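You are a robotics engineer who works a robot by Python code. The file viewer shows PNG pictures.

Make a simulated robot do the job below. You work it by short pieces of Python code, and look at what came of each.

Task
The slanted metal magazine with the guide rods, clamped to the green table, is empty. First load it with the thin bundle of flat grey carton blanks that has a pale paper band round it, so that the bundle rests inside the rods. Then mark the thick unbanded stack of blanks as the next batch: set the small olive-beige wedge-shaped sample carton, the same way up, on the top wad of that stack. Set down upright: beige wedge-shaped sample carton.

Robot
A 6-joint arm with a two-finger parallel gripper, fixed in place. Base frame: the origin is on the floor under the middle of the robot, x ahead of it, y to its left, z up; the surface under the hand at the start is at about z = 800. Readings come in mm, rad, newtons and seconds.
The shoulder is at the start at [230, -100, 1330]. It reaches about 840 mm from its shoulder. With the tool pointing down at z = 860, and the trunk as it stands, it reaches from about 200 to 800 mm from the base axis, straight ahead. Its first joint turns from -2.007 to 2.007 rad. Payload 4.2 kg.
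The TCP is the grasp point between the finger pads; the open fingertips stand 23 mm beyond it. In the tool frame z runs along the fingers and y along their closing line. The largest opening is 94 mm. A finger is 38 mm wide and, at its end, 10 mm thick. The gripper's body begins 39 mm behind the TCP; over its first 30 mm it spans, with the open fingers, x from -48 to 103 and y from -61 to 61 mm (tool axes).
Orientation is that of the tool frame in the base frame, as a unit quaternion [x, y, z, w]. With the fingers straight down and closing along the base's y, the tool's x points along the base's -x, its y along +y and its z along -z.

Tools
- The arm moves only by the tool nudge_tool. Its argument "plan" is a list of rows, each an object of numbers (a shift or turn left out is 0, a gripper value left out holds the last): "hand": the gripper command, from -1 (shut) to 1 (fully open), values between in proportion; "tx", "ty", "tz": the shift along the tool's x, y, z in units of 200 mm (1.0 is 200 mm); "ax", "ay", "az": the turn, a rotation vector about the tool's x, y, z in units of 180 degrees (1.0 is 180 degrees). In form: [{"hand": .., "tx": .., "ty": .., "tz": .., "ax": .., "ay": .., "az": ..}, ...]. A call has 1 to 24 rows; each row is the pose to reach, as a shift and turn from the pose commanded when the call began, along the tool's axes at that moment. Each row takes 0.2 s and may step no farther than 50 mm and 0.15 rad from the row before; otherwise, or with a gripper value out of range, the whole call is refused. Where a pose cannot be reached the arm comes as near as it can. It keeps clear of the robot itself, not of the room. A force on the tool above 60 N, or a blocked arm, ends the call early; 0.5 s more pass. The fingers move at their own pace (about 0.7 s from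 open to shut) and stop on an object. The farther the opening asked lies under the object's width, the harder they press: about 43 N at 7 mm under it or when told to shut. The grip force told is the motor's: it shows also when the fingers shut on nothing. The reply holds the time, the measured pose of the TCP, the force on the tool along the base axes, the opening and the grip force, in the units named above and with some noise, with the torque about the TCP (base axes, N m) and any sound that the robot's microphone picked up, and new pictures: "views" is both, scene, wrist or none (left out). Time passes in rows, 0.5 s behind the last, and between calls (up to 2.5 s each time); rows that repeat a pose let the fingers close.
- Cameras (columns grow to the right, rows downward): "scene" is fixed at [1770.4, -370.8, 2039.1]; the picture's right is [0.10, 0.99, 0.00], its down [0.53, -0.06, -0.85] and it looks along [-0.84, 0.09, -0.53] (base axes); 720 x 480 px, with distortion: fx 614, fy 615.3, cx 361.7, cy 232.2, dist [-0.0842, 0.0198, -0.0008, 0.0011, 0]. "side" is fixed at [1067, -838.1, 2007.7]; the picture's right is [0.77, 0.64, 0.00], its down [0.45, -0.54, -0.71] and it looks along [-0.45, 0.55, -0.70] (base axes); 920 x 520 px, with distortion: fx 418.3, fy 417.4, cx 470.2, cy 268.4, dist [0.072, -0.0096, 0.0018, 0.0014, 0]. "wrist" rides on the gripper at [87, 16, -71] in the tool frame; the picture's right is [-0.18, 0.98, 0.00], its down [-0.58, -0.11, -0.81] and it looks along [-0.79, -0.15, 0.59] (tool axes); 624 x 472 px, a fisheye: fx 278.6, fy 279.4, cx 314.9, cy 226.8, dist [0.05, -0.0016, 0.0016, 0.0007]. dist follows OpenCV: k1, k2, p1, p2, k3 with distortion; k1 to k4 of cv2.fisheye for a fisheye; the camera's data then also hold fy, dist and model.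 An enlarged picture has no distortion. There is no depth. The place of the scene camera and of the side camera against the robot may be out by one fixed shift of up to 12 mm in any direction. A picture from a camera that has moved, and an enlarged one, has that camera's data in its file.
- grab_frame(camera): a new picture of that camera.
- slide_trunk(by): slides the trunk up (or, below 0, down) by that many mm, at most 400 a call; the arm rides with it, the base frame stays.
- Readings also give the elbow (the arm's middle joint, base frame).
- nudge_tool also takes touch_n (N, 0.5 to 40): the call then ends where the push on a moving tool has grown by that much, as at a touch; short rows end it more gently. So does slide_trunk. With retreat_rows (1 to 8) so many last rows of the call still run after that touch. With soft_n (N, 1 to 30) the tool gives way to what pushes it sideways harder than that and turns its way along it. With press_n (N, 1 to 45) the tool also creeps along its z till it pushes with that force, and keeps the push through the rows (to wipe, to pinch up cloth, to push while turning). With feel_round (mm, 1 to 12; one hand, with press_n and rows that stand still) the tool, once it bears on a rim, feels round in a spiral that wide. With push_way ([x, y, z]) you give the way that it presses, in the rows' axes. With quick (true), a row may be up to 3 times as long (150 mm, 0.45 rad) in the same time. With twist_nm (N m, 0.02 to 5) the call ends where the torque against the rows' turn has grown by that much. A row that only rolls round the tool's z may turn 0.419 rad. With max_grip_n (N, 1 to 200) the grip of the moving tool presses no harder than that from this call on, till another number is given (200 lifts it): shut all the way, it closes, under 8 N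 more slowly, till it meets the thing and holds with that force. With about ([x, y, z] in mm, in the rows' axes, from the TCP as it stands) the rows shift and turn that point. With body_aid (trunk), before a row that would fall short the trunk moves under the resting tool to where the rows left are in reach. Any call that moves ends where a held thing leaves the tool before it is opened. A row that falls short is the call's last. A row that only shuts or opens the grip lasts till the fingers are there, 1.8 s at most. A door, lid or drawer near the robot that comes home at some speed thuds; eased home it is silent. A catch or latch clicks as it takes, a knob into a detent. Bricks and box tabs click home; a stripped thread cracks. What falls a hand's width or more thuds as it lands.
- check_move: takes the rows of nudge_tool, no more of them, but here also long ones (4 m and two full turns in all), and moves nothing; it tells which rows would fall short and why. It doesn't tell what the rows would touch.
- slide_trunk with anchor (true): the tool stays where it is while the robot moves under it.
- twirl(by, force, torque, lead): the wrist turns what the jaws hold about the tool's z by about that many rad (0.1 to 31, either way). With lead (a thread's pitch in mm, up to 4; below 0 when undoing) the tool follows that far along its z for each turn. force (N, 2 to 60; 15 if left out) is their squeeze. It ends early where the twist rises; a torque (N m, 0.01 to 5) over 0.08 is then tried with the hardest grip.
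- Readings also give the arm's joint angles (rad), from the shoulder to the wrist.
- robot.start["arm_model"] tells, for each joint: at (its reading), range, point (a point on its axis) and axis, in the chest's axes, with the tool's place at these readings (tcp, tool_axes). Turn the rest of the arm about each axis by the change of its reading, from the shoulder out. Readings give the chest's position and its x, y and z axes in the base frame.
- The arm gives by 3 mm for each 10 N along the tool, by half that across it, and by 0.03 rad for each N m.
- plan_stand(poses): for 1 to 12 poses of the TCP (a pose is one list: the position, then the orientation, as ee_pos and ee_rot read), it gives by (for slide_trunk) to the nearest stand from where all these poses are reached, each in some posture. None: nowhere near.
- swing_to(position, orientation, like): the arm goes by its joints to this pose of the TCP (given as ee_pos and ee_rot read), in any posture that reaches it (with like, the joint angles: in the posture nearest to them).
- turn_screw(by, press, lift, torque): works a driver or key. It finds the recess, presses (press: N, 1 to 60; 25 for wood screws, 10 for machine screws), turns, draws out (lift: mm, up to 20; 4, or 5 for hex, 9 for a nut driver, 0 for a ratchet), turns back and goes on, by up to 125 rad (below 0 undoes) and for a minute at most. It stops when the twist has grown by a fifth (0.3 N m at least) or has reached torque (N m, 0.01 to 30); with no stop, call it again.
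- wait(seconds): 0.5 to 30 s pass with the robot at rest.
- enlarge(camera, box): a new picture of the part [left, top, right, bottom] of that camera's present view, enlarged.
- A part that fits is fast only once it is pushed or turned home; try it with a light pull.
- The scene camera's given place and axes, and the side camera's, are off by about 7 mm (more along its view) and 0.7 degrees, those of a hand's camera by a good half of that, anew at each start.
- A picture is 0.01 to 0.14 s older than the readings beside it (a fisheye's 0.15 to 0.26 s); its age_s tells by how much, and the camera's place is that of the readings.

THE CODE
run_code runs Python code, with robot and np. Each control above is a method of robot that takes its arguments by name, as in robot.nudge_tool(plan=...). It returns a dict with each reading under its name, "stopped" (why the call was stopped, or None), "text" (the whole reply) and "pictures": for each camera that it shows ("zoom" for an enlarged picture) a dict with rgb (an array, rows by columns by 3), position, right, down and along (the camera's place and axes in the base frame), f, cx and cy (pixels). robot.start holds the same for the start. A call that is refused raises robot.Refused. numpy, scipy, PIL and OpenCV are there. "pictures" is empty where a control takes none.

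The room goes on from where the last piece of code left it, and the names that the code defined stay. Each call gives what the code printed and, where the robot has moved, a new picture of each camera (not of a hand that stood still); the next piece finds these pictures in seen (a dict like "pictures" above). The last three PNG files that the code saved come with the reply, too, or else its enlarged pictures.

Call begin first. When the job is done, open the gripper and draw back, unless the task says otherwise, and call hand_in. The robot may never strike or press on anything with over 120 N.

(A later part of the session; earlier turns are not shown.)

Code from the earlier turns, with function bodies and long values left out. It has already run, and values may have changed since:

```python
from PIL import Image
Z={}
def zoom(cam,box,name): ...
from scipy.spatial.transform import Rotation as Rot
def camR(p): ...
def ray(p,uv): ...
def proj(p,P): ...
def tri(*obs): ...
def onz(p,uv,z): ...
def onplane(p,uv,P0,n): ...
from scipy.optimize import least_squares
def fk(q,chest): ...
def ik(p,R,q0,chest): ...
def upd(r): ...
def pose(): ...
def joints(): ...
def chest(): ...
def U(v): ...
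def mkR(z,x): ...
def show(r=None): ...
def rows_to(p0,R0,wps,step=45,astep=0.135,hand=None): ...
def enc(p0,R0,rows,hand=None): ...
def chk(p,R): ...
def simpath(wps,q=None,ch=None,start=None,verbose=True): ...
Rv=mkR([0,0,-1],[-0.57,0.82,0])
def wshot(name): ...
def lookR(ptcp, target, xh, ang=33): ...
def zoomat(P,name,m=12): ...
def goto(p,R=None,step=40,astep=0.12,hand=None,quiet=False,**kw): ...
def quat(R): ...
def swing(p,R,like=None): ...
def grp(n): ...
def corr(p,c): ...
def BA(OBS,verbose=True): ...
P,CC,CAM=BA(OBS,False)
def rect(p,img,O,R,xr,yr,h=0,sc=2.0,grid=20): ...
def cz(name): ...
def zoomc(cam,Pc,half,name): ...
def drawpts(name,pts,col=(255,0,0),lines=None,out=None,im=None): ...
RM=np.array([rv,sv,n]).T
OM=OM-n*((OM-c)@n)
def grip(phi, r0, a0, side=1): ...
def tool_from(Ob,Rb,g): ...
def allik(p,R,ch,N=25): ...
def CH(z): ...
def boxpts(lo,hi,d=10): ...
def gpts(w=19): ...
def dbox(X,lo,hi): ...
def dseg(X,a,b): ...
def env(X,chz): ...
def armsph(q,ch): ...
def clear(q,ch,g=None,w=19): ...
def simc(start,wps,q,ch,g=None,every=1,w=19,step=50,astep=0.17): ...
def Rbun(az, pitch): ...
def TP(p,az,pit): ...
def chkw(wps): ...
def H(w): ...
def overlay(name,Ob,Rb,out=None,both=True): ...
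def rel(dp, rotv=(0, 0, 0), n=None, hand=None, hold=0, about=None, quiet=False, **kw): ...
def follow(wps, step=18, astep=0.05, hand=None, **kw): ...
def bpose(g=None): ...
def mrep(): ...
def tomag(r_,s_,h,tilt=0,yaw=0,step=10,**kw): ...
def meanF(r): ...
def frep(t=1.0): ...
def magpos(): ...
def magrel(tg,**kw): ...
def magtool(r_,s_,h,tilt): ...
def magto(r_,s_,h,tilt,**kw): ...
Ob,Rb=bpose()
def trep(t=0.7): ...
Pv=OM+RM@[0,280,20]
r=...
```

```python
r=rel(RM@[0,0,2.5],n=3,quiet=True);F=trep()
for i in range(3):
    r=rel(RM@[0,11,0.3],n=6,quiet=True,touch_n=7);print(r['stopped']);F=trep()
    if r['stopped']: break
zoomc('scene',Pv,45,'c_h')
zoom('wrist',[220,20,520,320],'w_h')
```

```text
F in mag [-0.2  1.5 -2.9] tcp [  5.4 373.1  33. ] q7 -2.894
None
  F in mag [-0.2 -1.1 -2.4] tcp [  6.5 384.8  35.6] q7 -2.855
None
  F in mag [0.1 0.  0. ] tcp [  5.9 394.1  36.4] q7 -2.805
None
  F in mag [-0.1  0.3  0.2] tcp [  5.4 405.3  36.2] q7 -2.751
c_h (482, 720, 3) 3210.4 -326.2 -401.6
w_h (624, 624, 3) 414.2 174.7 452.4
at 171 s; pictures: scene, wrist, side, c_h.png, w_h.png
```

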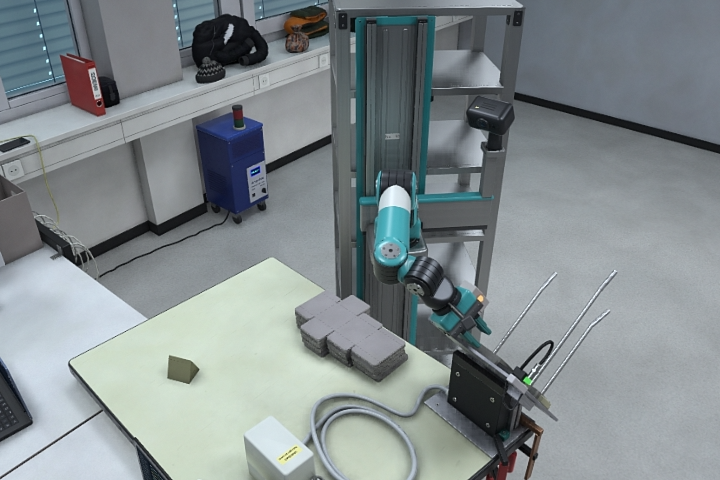

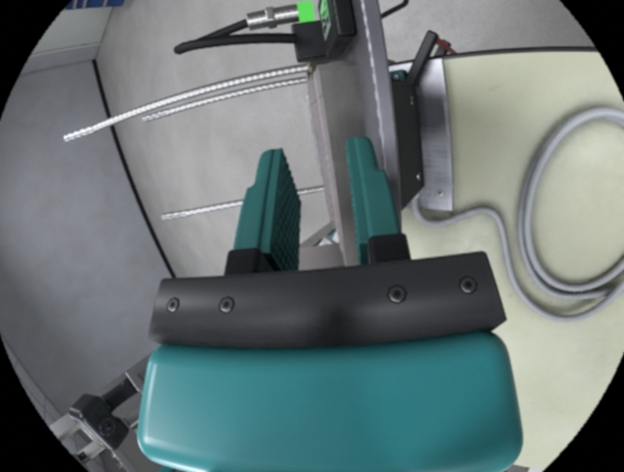

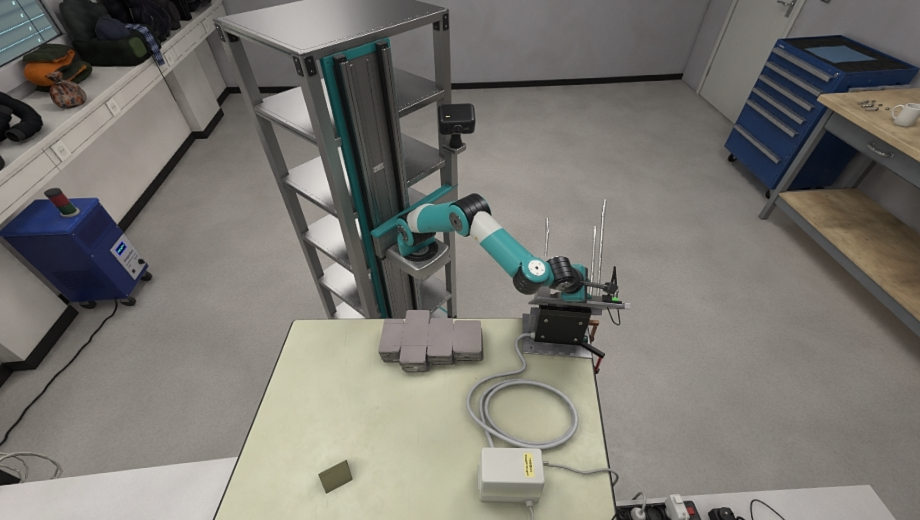

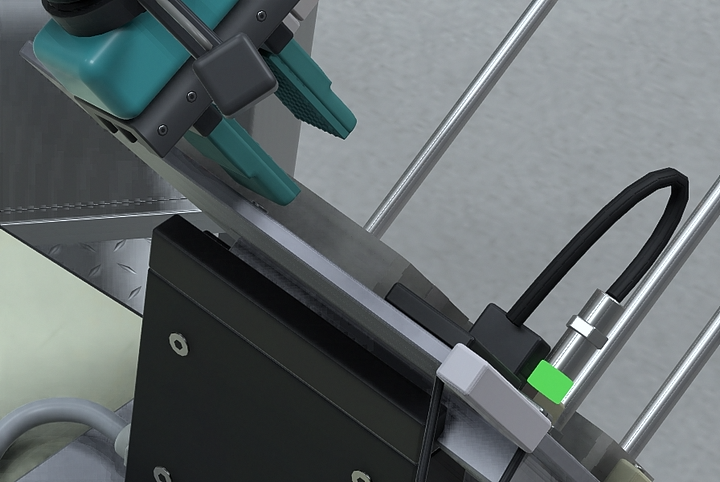

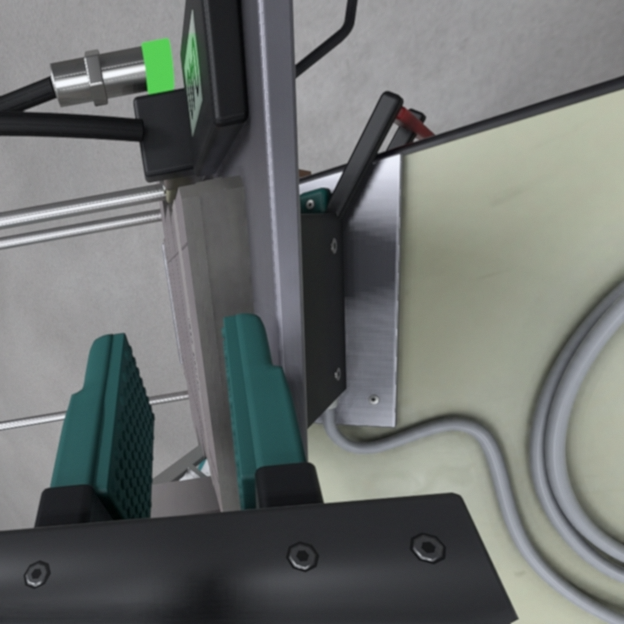

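```python
p0,R0=pose()
w1=(p0+RM@[0,3,60],R0);w2=(p0+RM@[0,10,250],R0@np.eye(3))
q=simc((p0,R0),[w1,w2],joints(),chest(),None,w=26)
r=goto(*w1,step=10,touch_n=5)
if r['ok']: r=goto(*w2,step=25)
if r['ok']:
    r=upd(robot.slide_trunk(by=200));show(r)
```

```text
[ 794.3   -1.4 1168.7] [0.16, 0.75, 0.0, 1.16, -1.13, 0.75, -2.73] e0.0 {'grip': ('plate', 34), 'arm': ('table', 51)}
[ 782.1   17.5 1188.7] [0.12, 0.69, 0.0, 1.2, -1.12, 0.74, -2.7] e0.0 {'grip': ('sbox', 48), 'arm': ('table', 51)}
[ 762.7   47.6 1219.9] [0.07, 0.61, 0.0, 1.24, -1.11, 0.75, -2.64] e0.0 {'grip': ('sbox', 54), 'arm': ('table', 51)}
[ 743.2   77.7 1251.1] [0.01, 0.54, 0.0, 1.24, -1.1, 0.76, -2.55] e0.0 {'grip': ('sbox', 74), 'arm': ('table', 51)}
[ 723.8  107.9 1282.3] [-0.06, 0.49, 0.0, 1.22, -1.11, 0.79, -2.45] e0.0 {'grip': ('table', 99), 'arm': ('table', 51)}
[ 704.3  138.  1313.5] [-0.12, 0.46, 0.0, 1.16, -1.14, 0.82, -2.32] e0.0 {'grip': ('table', 99), 'arm': ('table', 51)}
t 174.0 pos [ 779.7   17.5 1189.4] F [ 0.7 -0.9  0.2] T [0.01, -0.02, 0.0] w 25.7 ff 0.0 stop None 
   q [0.124, 0.686, 0.0, 1.206, -1.114, 0.744, -2.702] chest z 1122.9
   err mm 2.5 rad 0.000
t 176.6 pos [ 706.5  137.6 1311.1] F [-0.4  0.5  0.1] T [0.05, -0.01, 0.0] w 25.7 ff 0.0 stop None 
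   q [-0.12, 0.459, 0.0, 1.162, -1.129, 0.819, -2.335] chest z 1122.9
   err mm 3.2 rad 0.000
t 179.5 pos [ 704.9  136.9 1510.4] F [0.4 0.2 0.9] T [-0.02, 0.02, 0.0] w 25.7 ff 0.1 stop None 
   q [-0.12, 0.457, 0.0, 1.162, -1.131, 0.819, -2.334] chest z 1321.0
at 180 s; pictures: scene, wrist, side
```

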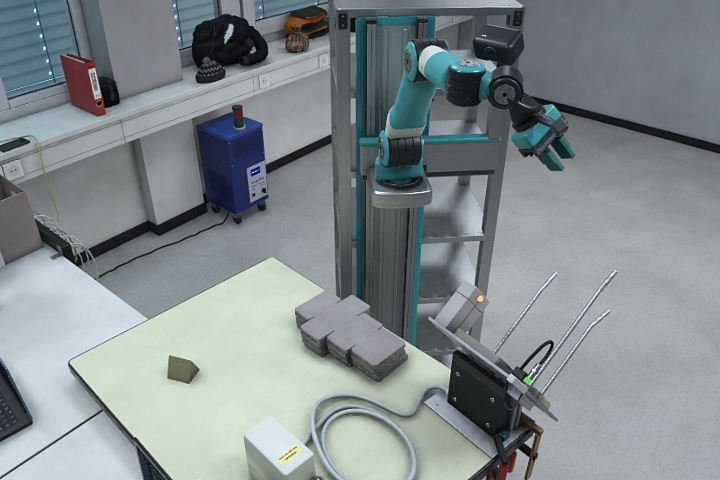

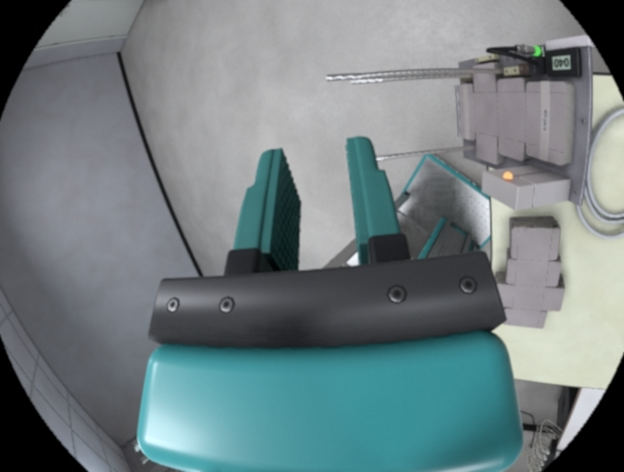

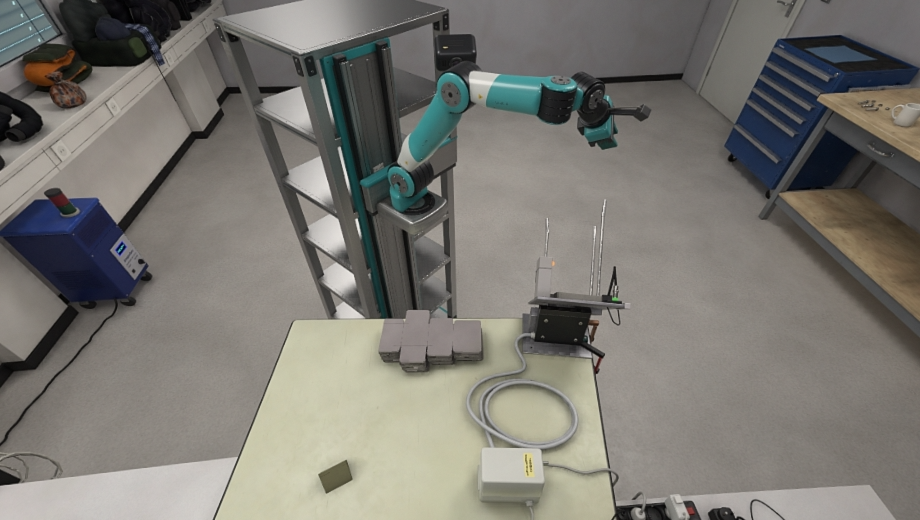

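```python
rel([0,0,0],n=1,hand=1,hold=3,quiet=True)
swing([500,340,1400],Rv,[-1.028,0.531,0,1.274,0.026,1.34,1.965])
upd(robot.wait(seconds=0.8))
zoom('wrist',[280,40,470,260],'w_done')
Image.fromarray(rect(cz('w_done'),Z['w_done']['rgb'],OM,RM,(-160,160),(-30,430),h=20)).save('r1.png')
```

```text
t 185.9 pos [ 500.   340.4 1400.6] F [-1.7  0.9  0.4] T [-0.01, -0.04, -0.01] w 94.1 ff 0.1 stop None 
   q [-1.023, 0.52, 0.0, 1.265, 0.012, 1.358, 1.974] chest z 1321.0
w_done (624, 624, 3) 631.1 132.1 541.2
at 187 s; pictures: scene, wrist, side, w_done.png, r1.png
```

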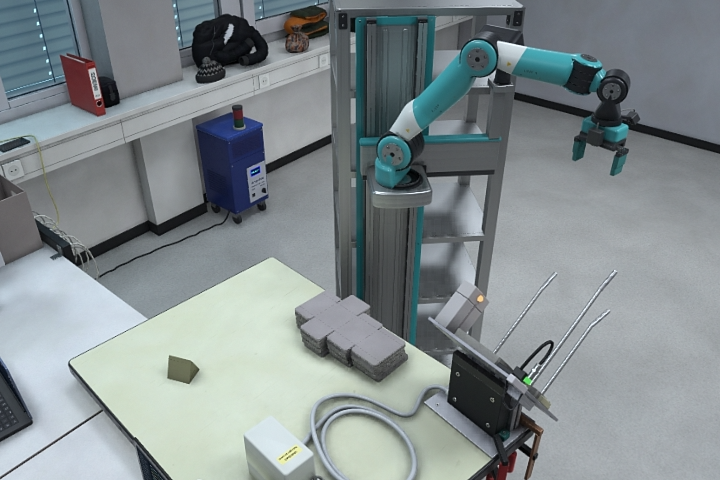

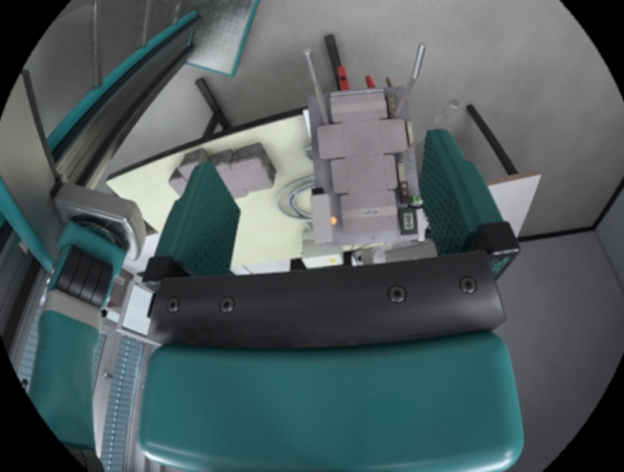

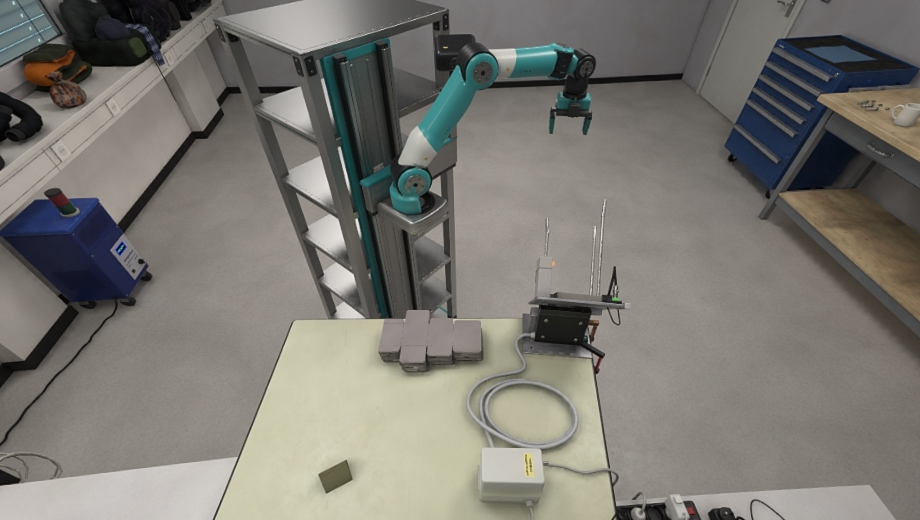

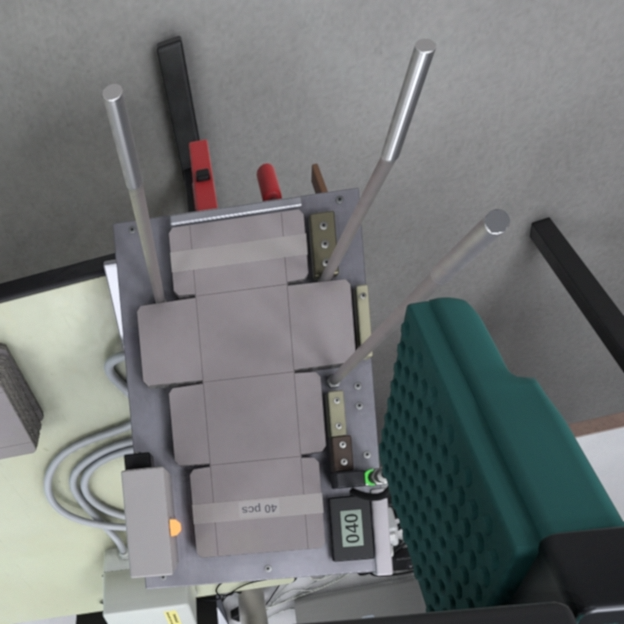

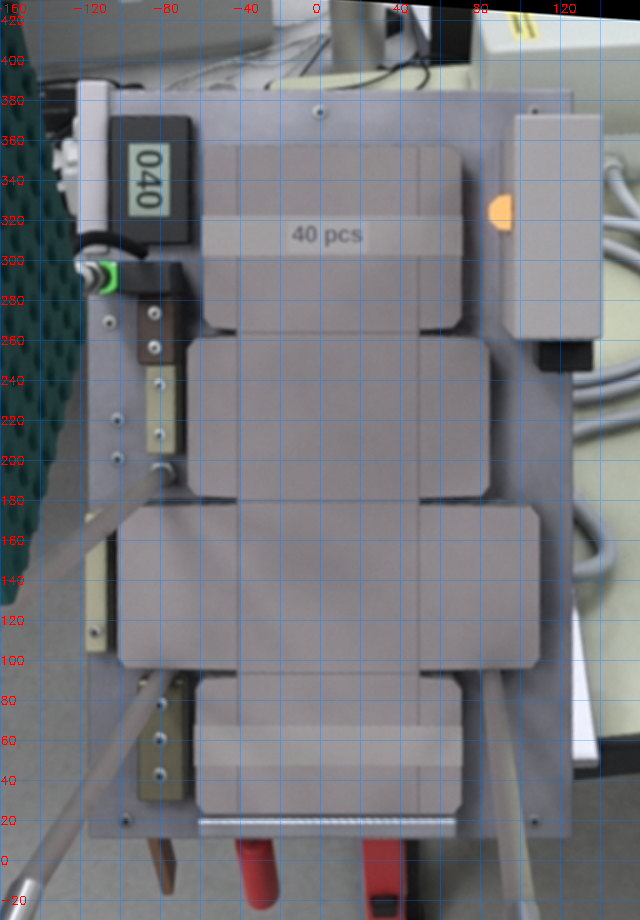

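```python
for k in ['wrL','wrR','wbL','wbR','wcR']: print(k,P[k])
ew=U((P['wrR']-P['wrL']+P['wbR']-P['wbL'])*[1,1,0]);cw=(P['wrL']+P['wrR'])/2;cw[2]=797
pw=np.cross(ew,[0,0,1.]);print(ew,pw,cw)
def wgrip(al,side,ew_=None):
    e=ew if ew_ is None else ew_;pw=np.cross(e,[0,0,1.])
    a=np.radians(al);z=np.sin(a)*pw+np.cos(a)*np.array([0,0,-1.]);y=side*e;return np.array([np.cross(y,z),y,z]).T
for al in [25,35,45,55,65]:
    for czz in [1060,1120,1180]:
        for side in [1,-1]:
            R_=wgrip(al,side)
            if R_[2,0]<0: continue
            print(al,czz,side,[np.round(q,2).tolist() for q in allik(cw+[0,0,30],R_,CH(czz),10)])
zoom('scene',[340,150,460,230],'c_pl');zoom('side',[365,175,475,245],'s_pl')
```

```text
wrL [ 507.2 -763.6  857.2]
wrR [ 533.7 -697.5  857.3]
wbL [ 533.  -774.8  795.7]
wbR [ 559.7 -711.3  796. ]
wcR [ 507.9 -688.4  797.3]
[0.4 0.9 0. ] [ 0.9 -0.4  0. ] [ 520.5 -730.6  797. ]
25 1060 -1 [[1.27, 1.41, 0.0, 0.58, -0.49, 0.8, 2.67]]
25 1120 -1 []
25 1180 -1 []
35 1060 -1 [[1.32, 1.36, 0.0, 0.76, -0.57, 0.54, 2.63]]
35 1120 -1 [[1.32, 1.52, 0.0, 0.62, -0.56, 0.53, 2.62]]
35 1180 -1 []
45 1060 -1 [[1.36, 1.36, 0.0, 0.86, -0.66, 0.33, 2.59]]
45 1120 -1 [[1.36, 1.52, 0.0, 0.7, -0.66, 0.32, 2.59]]
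45 1180 -1 []
55 1060 -1 [[1.39, 1.39, 0.0, 0.88, -0.78, 0.15, 2.56]]
55 1120 -1 [[1.4, 1.56, 0.0, 0.71, -0.78, 0.16, 2.56]]
55 1180 -1 []
65 1060 -1 [[1.43, 1.45, 0.0, 0.86, -0.9, 0.0, 2.52]]
65 1120 -1 [[1.43, 1.65, 0.0, 0.62, -0.9, 0.03, 2.55]]
65 1180 -1 []
c_pl (482, 720, 3) 3675.5 129.8 493.8
s_pl (518, 920, 3) 3092.5 829.7 690.5
at 187 s; pictures: c_pl.png, s_pl.png
```

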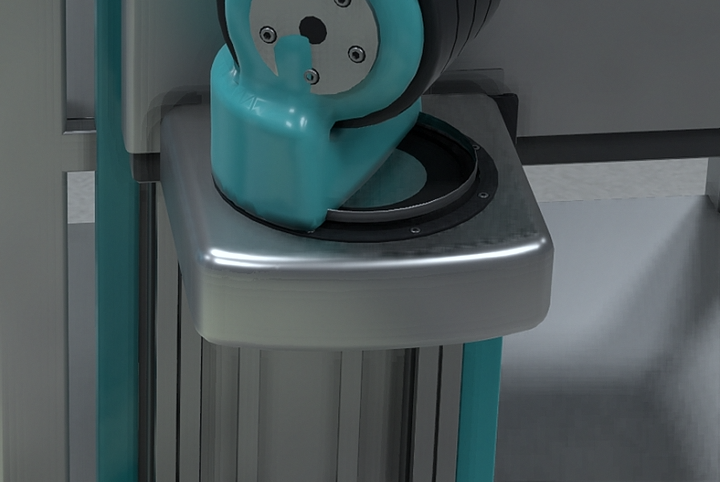

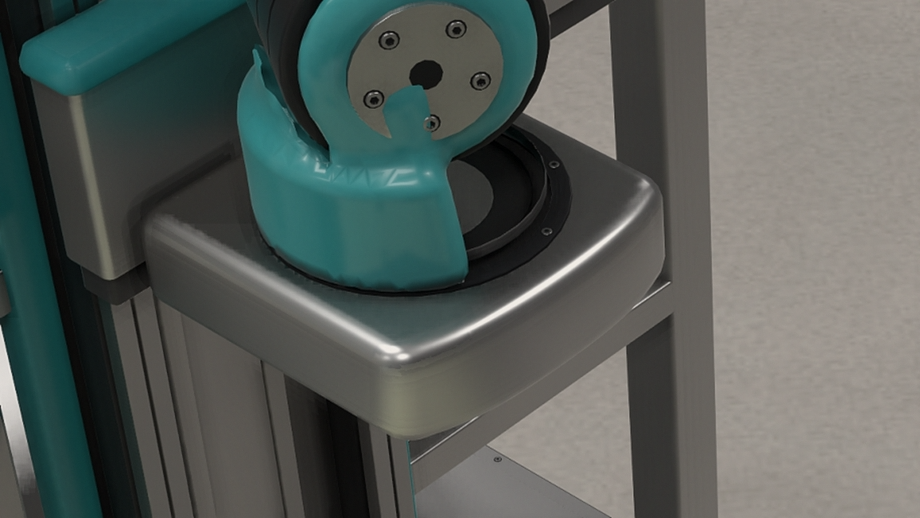

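```python
RW=wgrip(45,-1);pW=cw+[0,0,35];pWpre=pW-RW[:,2]*90+[0,0,30]
def Rdown(azx,tilt=0):
    x=np.array([np.cos(np.radians(azx)),np.sin(np.radians(azx)),0]);t=np.radians(tilt)
    return mkR(np.sin(t)*x+np.cos(t)*np.array([0,0,-1.]),x+[0,0,1e-3])
WC=[([600,100,1400],Rdown(110,5)),([620,-150,1370],Rdown(60,15)),([560,-430,1280],Rdown(15,30)),(pWpre+[0,0,60+231],RW)]
q=simc(pose(),WC,joints(),chest(),None,w=94,every=3)
q,e=ik(pWpre+[0,0,60],RW,q,CH(1090));q=simc((pWpre+[0,0,60],RW),[(pWpre,RW),(pW,RW)],q,CH(1090),None,w=94)
rr=chkw(WC)
if 'every row is in reach' in rr['text'] and follow(WC,step=32,astep=0.09):
    r=upd(robot.slide_trunk(by=float(1090-chest()[2])));show(r)
```

```text
[ 517.   300.2 1400.4] [-0.94, 0.44, 0.0, 1.39, -0.04, 1.3, 1.98] e0.0 {'grip': ('table', 99), 'arm': ('table', 51)}
[ 566.8  180.1 1400.2] [-0.64, 0.28, 0.0, 1.64, -0.15, 1.21, 1.92] e0.0 {'grip': ('table', 99), 'arm': ('table', 51)}
[ 603.3   58.3 1395. ] [-0.3, 0.19, 0.0, 1.78, -0.27, 1.13, 1.91] e0.0 {'grip': ('table', 99), 'arm': ('table', 51)}
[ 613.3  -66.7 1380. ] [0.08, 0.14, 0.0, 1.92, -0.38, 1.01, 2.05] e0.0 {'grip': ('table', 99), 'arm': ('table', 51)}
[ 611.4 -190.  1357.1] [0.45, 0.18, 0.0, 1.97, -0.46, 0.88, 2.13] e0.0 {'grip': ('sbox', 215), 'arm': ('table', 51)}
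[ 585.7 -310.  1318.6] [0.8, 0.28, 0.0, 2.0, -0.53, 0.69, 2.12] e0.0 {'grip': ('platform', 258), 'arm': ('table', 51)}
[ 560. -430. 1280.] [1.07, 0.47, 0.0, 1.88, -0.61, 0.56, 2.2] e0.0 {'grip': ('platform', 294), 'arm': ('table', 51)}
[ 517.8 -548.5 1252.8] [1.28, 0.66, 0.0, 1.69, -0.67, 0.45, 2.28] e0.0 {'grip': ('column', 317), 'arm': ('table', 51)}
[ 475.6 -667.  1225.7] [1.42, 0.9, 0.0, 1.36, -0.72, 0.39, 2.47] e0.0 {'grip': ('column', 269), 'arm': ('table', 51)}
[ 461.6 -706.4  955.6] [1.45, 1.04, 0.0, 1.22, -0.72, 0.34, 2.52] e0.0 {'grip': ('table', 129), 'arm': ('table', 51)}
[ 461.6 -706.4  925.6] [1.45, 1.09, 0.0, 1.21, -0.7, 0.3, 2.48] e0.0 {'grip': ('table', 99), 'arm': ('table', 51)}
[ 481.2 -714.5  894.4] [1.42, 1.19, 0.0, 1.11, -0.69, 0.29, 2.5] e0.0 {'grip': ('table', 68), 'arm': ('column', 101)}
[ 500.8 -722.5  863.2] [1.39, 1.29, 0.0, 0.98, -0.67, 0.3, 2.54] e0.0 {'grip': ('table', 37), 'arm': ('table', 106)}
[ 520.5 -730.6  832. ] [1.36, 1.42, 0.0, 0.81, -0.66, 0.32, 2.59] e0.0 {'grip': ('table', 5), 'arm': ('table', 74)}
every row is in reach
t 192.0 pos [ 605.7 -206.5 1347.7] F [ 0.3 -0.9  0.5] T [0.01, 0.02, -0.01] w 94.1 ff 0.2 stop None 
   q [0.504, 0.18, 0.0, 1.998, -0.466, 0.834, 2.117] chest z 1321.0
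   err 4.6
t 196.6 pos [ 455.8 -705.6 1212. ] F [-0.4  0.5 -0.4] T [0.01, -0.01, -0.01] w 94.1 ff 0.1 stop None 
   q [1.464, 0.99, 0.0, 1.223, -0.728, 0.377, 2.546] chest z 1321.0
   err 7.4
t 199.9 pos [ 456.6 -706.3  981.5] F [-0.7 -0.1 -0.2] T [-0.01, 0.03, -0.03] w 94.1 ff 0.1 stop None 
   q [1.464, 0.993, 0.0, 1.223, -0.726, 0.375, 2.543] chest z 1094.2
at 200 s; pictures: scene, wrist, side
```

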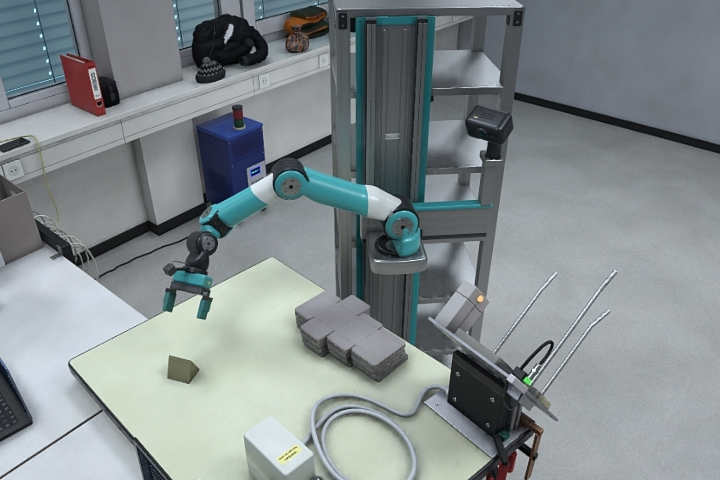

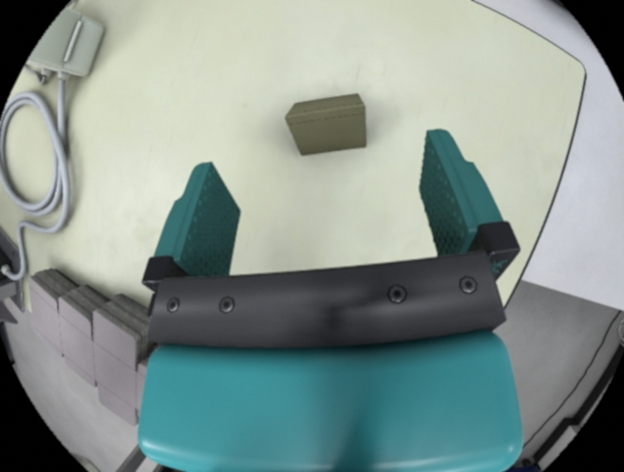

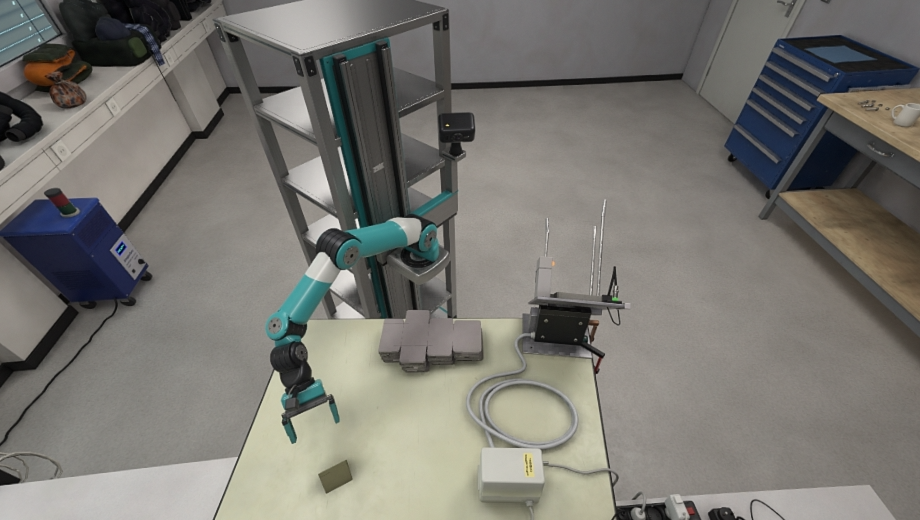

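```python
goto(pW-RW[:,2]*55+[0,0,20],RW,step=15);upd(robot.wait(seconds=0.8))
def wedgepts(c,e):
    pw=np.cross(e,[0,0,1.]);return np.array([c+e*s*35+pw*u+[0,0,h] for s in(-1,1) for u,h in [(-28.5,0),(28.5,0),(0,60.5)]])
WL=[(0,1),(1,2),(2,0),(3,4),(4,5),(5,3),(0,3),(1,4),(2,5)]
zoom('wrist',[190,40,470,260],'w_w2');drawpts('w_w2',wedgepts(cw,ew),lines=WL,out='r1')
zoomc('side',[410,-280,860],50,'s_st');zoomc('scene',[410,-280,850],55,'c_st')
```

```text
t 201.8 pos [ 484.2 -714.9  890.7] F [ 0.2  0.  -1.6] T [0.02, 0.02, -0.01] w 94.1 ff 0.1 stop None 
   q [1.414, 1.204, 0.0, 1.098, -0.682, 0.288, 2.506] chest z 1094.2
   err mm 1.0 rad 0.002
w_w2 (624, 624, 3) 492.6 271.9 490.9
s_st (518, 920, 3) 2174.9 706.0 -80.3
c_st (482, 720, 3) 2661.2 448.7 -150.0
at 203 s; pictures: scene, wrist, side, r1.png, s_st.png, c_st.png
```

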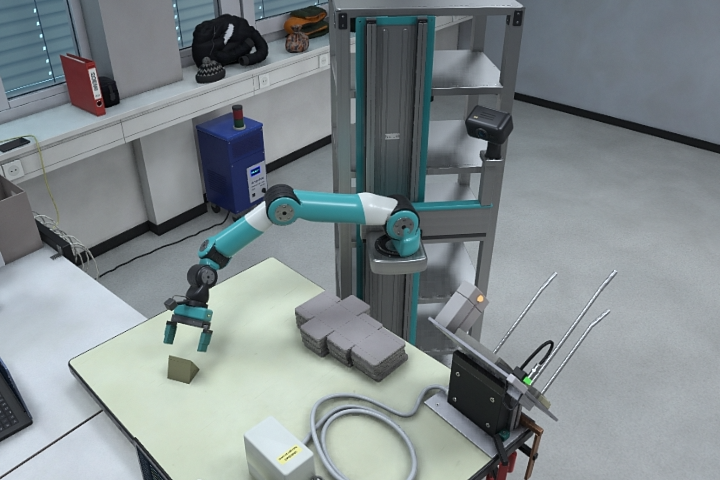

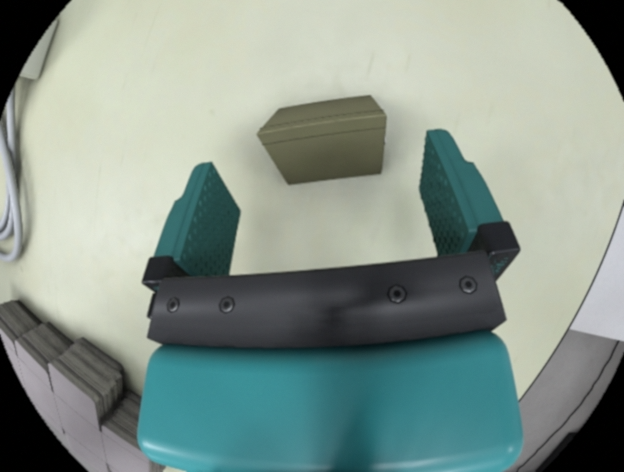

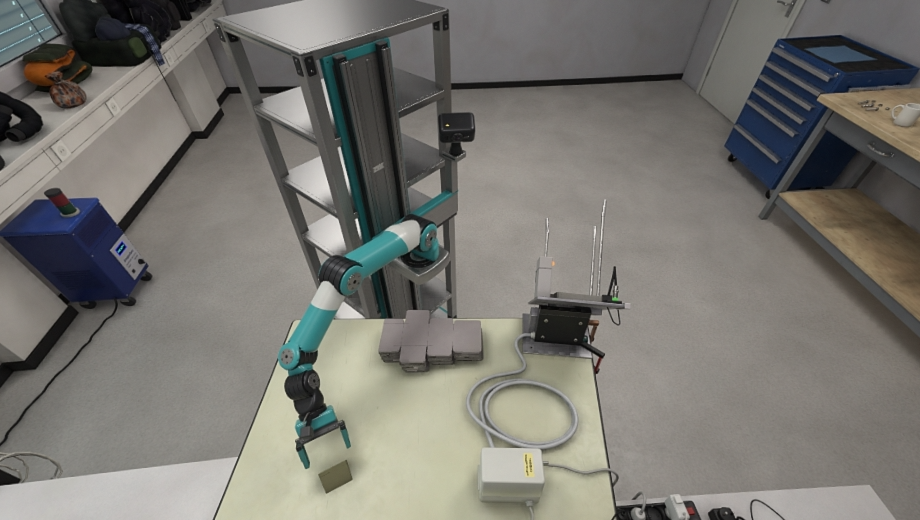

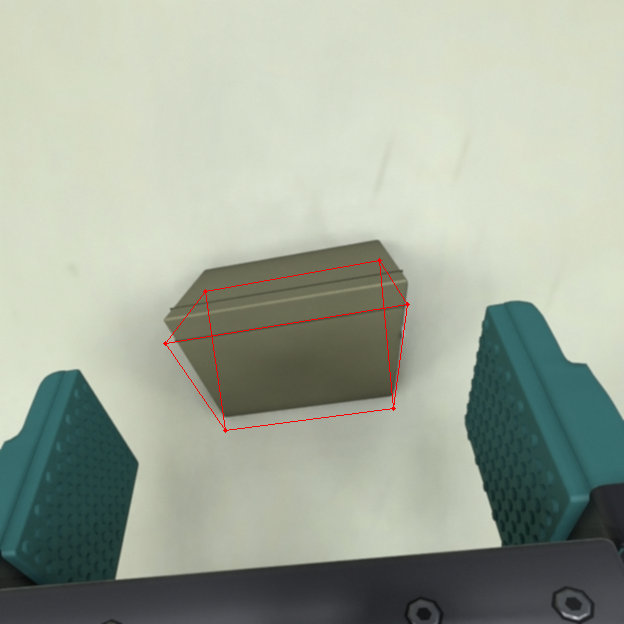

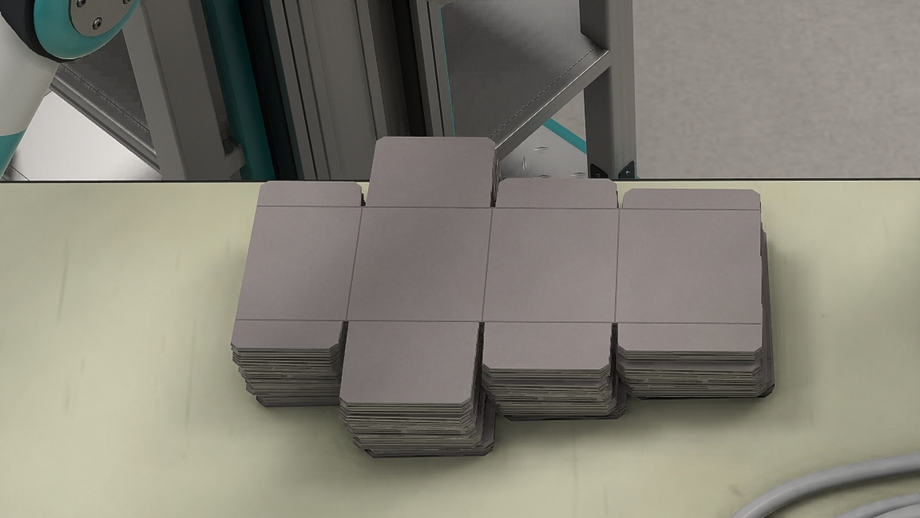

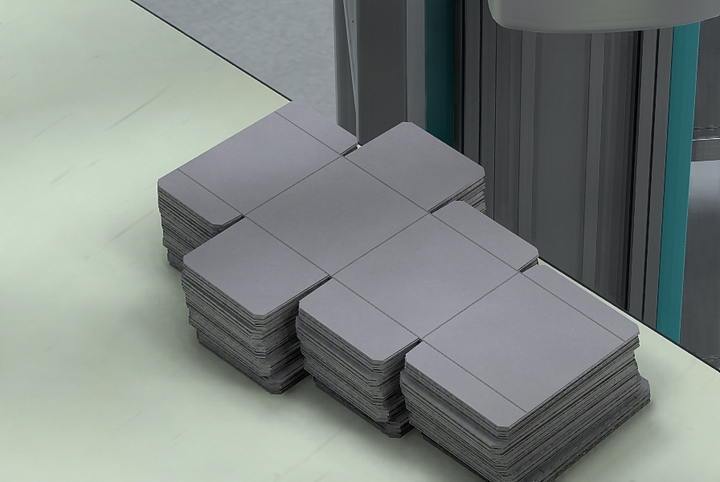

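```python
p=cz('w_w2');uvm=proj(p,wedgepts(cw,ew));obs=np.array([(393,395),(378,240),(407,280),(224,416),(206,270),(166,319)],float);print(uvm)
def wp2(x):
    e=np.array([np.cos(x[3]),np.sin(x[3]),0]);pw=np.cross(e,[0,0,1.])
    return np.array([x[:3]+e*s*35+pw*u+[0,0,h] for s in(-1,1) for u,h in [(-x[4],0),(x[4],0),(0,x[5])]])
s=least_squares(lambda x:np.r_[(proj(p,wp2(x))-obs).ravel(),(x[2]-797)/2],np.r_[cw,np.arctan2(ew[1],ew[0]),28.5,60.5]);print(s.x,np.degrees(s.x[3]),np.degrees(np.arctan2(ew[1],ew[0])),s.fun)
cw2=s.x[:3].copy();ew2=np.array([np.cos(s.x[3]),np.sin(s.x[3]),0])
a=cz('c_st');b=cz('s_st');SP={}
for nm,ua,ub in [('A_near',(245,215),(346,321)),('A_far',(343,156),(362,207)),('B_near',(331,276),(482,322)),('B_far',(430,212),(492,208)),('C_near',(421,340),(615,323)),('C_far',(520,272),(619,209))]:
    SP[nm],e=tri((a,ua),(b,ub));print(nm,SP[nm],e)
cS=(SP['B_near']+SP['B_far'])/2;uS=U((SP['C_near']+SP['C_far']-SP['A_near']-SP['A_far'])*[1,1,0]);print(cS,uS.round(3).tolist())
```

```text
[[393.4 408.1]
 [379.4 259.8]
 [407.2 303.7]
 [225.4 430.2]
 [205.2 290.7]
 [165.4 343. ]]
[ 526.5 -733.7  795.5    1.2   29.7   60.2] 67.23914235230258 67.74141642907773 [-0.3 -0.3  1.4 -0.3 -0.5  0.3  1.   0.  -0.8  0.1 -0.4  0.  -0.7]
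A_near [ 384.8 -359.1  860. ] [0.4 0.4]
A_far [ 326.3 -288.6  858.3] [0.1 0.1]
B_near [ 452.1 -305.4  860.7] [0.1 0.1]
B_far [ 393.9 -234.7  859.7] [0.3 0.3]
C_near [ 517.4 -252.2  860.1] [0.3 0.3]
C_far [ 459.2 -181.6  859.3] [0. 0.]
[ 423.  -270.   860.2] [0.779, 0.627, 0.0]
at 203 s; pictures: none, as the robot has not moved
```

```python
RW=wgrip(45,-1,ew2);pW=np.array([cw2[0],cw2[1],833.])
r=goto(pW-RW[:,2]*25+[0,0,5],RW,step=10,touch_n=3)
if r['ok']: r=goto(pW,RW,step=5,touch_n=2.5)
print('offset',RW.T@(pose()[0]-pW))
zoomc('scene',pW,30,'c_w3')
if r['ok']:
    rel([0,0,0],n=1,hand=H(80),hold=2,quiet=True)
    rel([0,0,0],n=1,hand=-1,hold=7,max_grip_n=10)
zoom('wrist',[170,80,490,320],'w_w3')
```

```text
t 204.9 pos [ 511.1 -727.2  856.1] F [-0.2  0.7  0.3] T [0.03, 0.01, -0.02] w 94.1 ff 0.0 stop None 
   q [1.37, 1.333, 0.0, 0.925, -0.654, 0.295, 2.555] chest z 1094.2
   err mm 1.0 rad 0.007
t 206.6 pos [ 525.5 -733.6  833.3] F [ 0.1  0.7 -0.9] T [-0.04, -0.01, 0.03] w 94.1 ff 0.1 stop None 
   q [1.351, 1.442, 0.0, 0.761, -0.66, 0.333, 2.608] chest z 1094.2
   err mm 1.1 rad 0.002
offset [-0.5  0.3 -0.9]
c_w3 (482, 720, 3) 4736.0 1782.8 -804.4
t 210.1 pos [ 525.7 -733.5  833.5] F [ 0.1 -0.1  0.5] T [-0.04, 0.0, -0.01] w 68.8 ff 9.0 stop None 
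   q [1.349, 1.442, 0.0, 0.761, -0.66, 0.333, 2.609] chest z 1094.2
w_w3 (624, 624, 3) 446.1 275.4 370.2
at 210 s; pictures: scene, wrist, side, c_w3.png, w_w3.png
```

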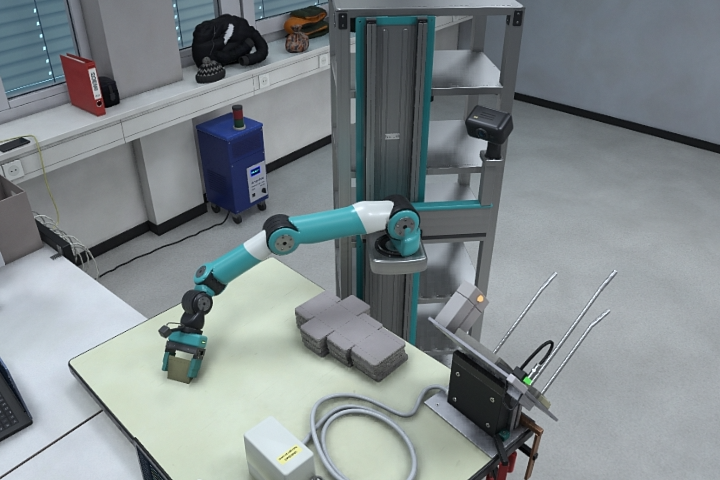

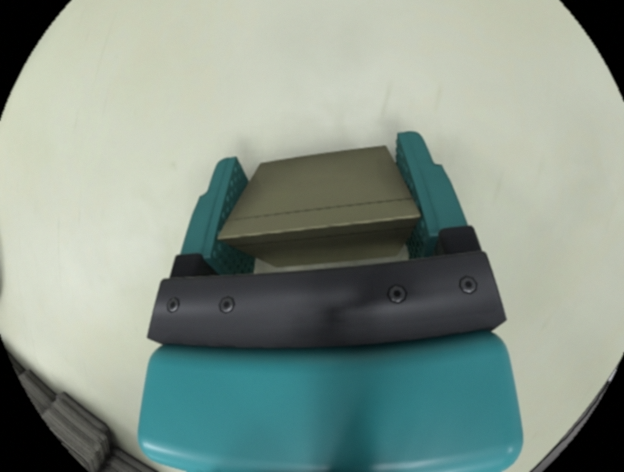

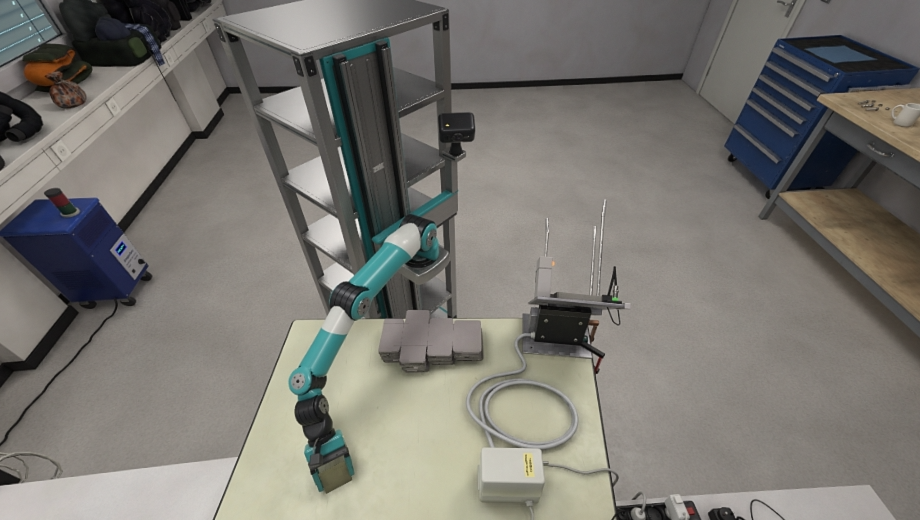

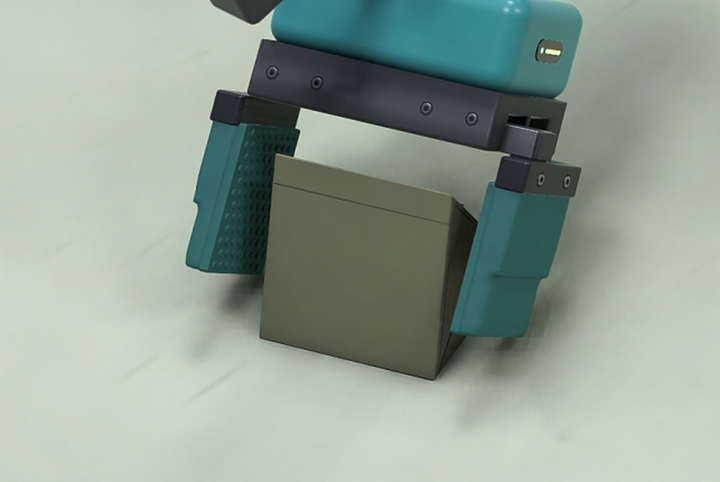

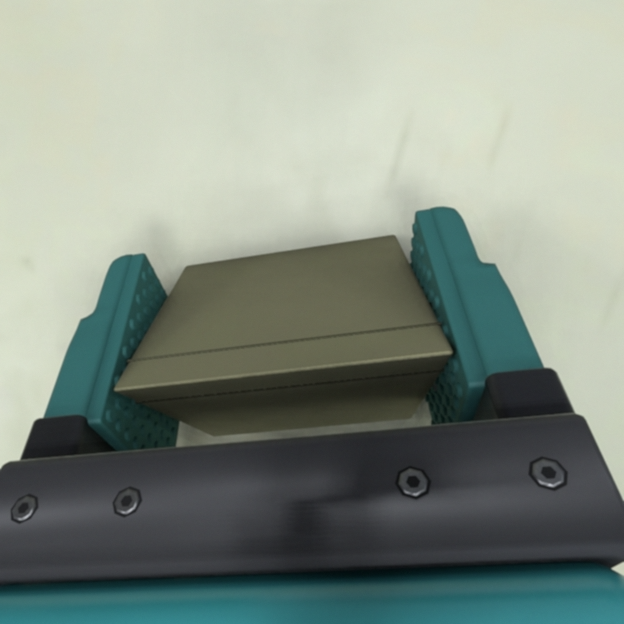

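```python
pWg,RWg=pose()
rel([-8,6,60],n=8)
r=upd(robot.slide_trunk(by=float(1370-chest()[2])));show(r)
def Rz(d): return Rot.from_euler('z',d,degrees=True).as_matrix()
hW=pWg[2]-795.5;print('tcp over base',hW)
azw=np.degrees(np.arctan2(ew2[1],ew2[0]));azs=np.degrees(np.arctan2(uS[1],uS[0]));print(azw,azs)
tS=cS+uS*0+[0,0,hW+1]
for dyaw in [azs-azw,0,25,azs+90-azw,azs-90-azw]:
    R_=Rz(dyaw)@RWg
    for q in allik(tS,R_,chest(),10): print(round(dyaw),q.round(2).tolist(),clear(q,chest(),None,70))
```

```text
t 212.3 pos [ 517.5 -728.6  893.4] F [ 0.  -0.1 -0.7] T [0.01, 0.0, 0.01] w 68.9 ff 7.3 stop None 
   q [1.361, 1.265, 0.0, 0.944, -0.665, 0.333, 2.601] chest z 1094.2
t 216.3 pos [ 517.  -728.8 1167.4] F [ 0.5  1.  -0.3] T [0.0, 0.04, 0.03] w 68.9 ff 7.4 stop None 
   q [1.361, 1.262, 0.0, 0.942, -0.665, 0.337, 2.602] chest z 1366.2
tcp over base 38.0
67.23914235230258 38.863643331233945
-28 [0.84, 1.8, 0.0, 2.19, -0.5, -1.65, 2.68] {'grip': ('stack', 7), 'arm': ('platform', 35)}
0 [-1.63, 2.63, 0.0, 2.15, 1.18, -0.81, 0.09] {'grip': ('stack', 7), 'arm': ('platform', -14)}
0 [0.57, 1.87, 0.0, 2.16, 0.92, -1.73, -2.34] {'grip': ('stack', 7), 'arm': ('platform', 33)}
0 [1.54, 1.96, 0.0, 2.14, -1.32, -0.84, 0.91] {'grip': ('stack', 7), 'arm': ('platform', 50)}
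25 [1.53, 1.78, 0.0, 2.08, -0.93, -0.48, 1.02] {'grip': ('stack', 7), 'arm': ('table', 51)}
62 [1.38, 1.63, 0.0, 1.92, -0.67, 0.02, 0.94] {'grip': ('stack', 7), 'arm': ('stack', 76)}
-118 [0.16, 1.6, 0.0, 1.83, 0.58, 0.26, -0.83] {'grip': ('stack', 7), 'arm': ('table', 51)}
at 216 s; pictures: scene, wrist, side
```

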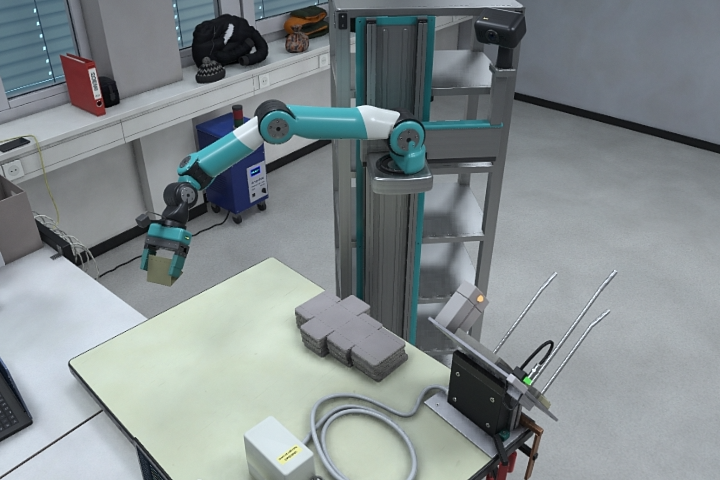

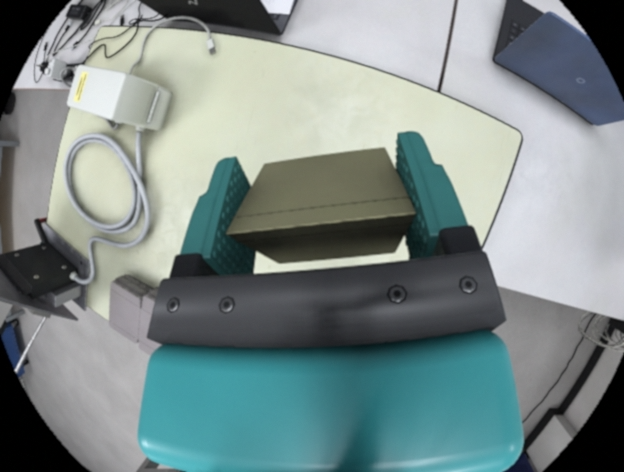

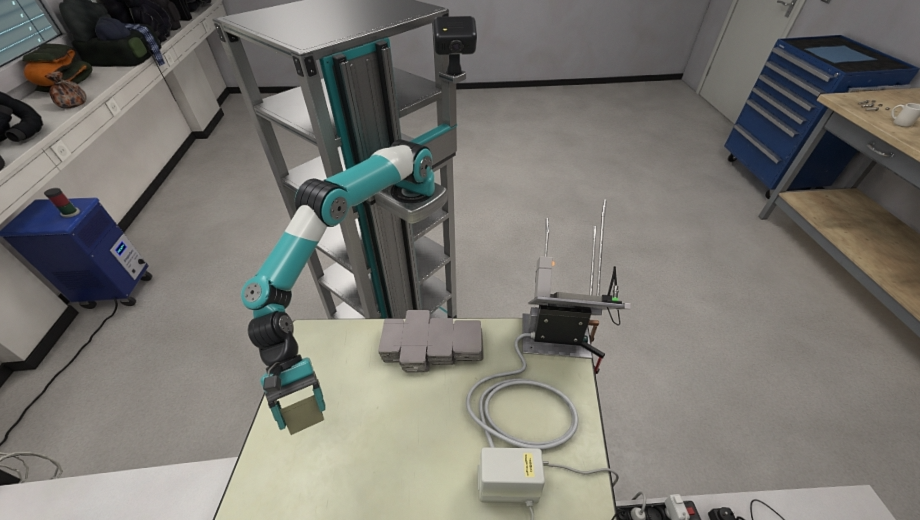

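```python
zoom('wrist',[170,80,490,320],'w_w4')
r=upd(robot.wait(seconds=1.5));show();print(meanF(r))
zoom('wrist',[170,80,490,320],'w_w5')
zoomc('scene',pose()[0],30,'c_w4')
```

```text
w_w4 (624, 624, 3) 446.1 275.4 370.2
t 217.8 pos [ 517.1 -728.9 1167.8] F [ 0.5  0.1 -1. ] T [0.02, 0.02, -0.01] w 68.9 ff 7.6 stop None 
   q [1.361, 1.26, 0.0, 0.942, -0.665, 0.337, 2.602] chest z 1366.2
[-0.4 -0.2  0.1]
w_w5 (624, 624, 3) 446.1 275.4 370.2
c_w4 (482, 720, 3) 4753.8 1940.6 -1.3
at 218 s; pictures: scene, wrist, side, w_w4.png, w_w5.png, c_w4.png
```

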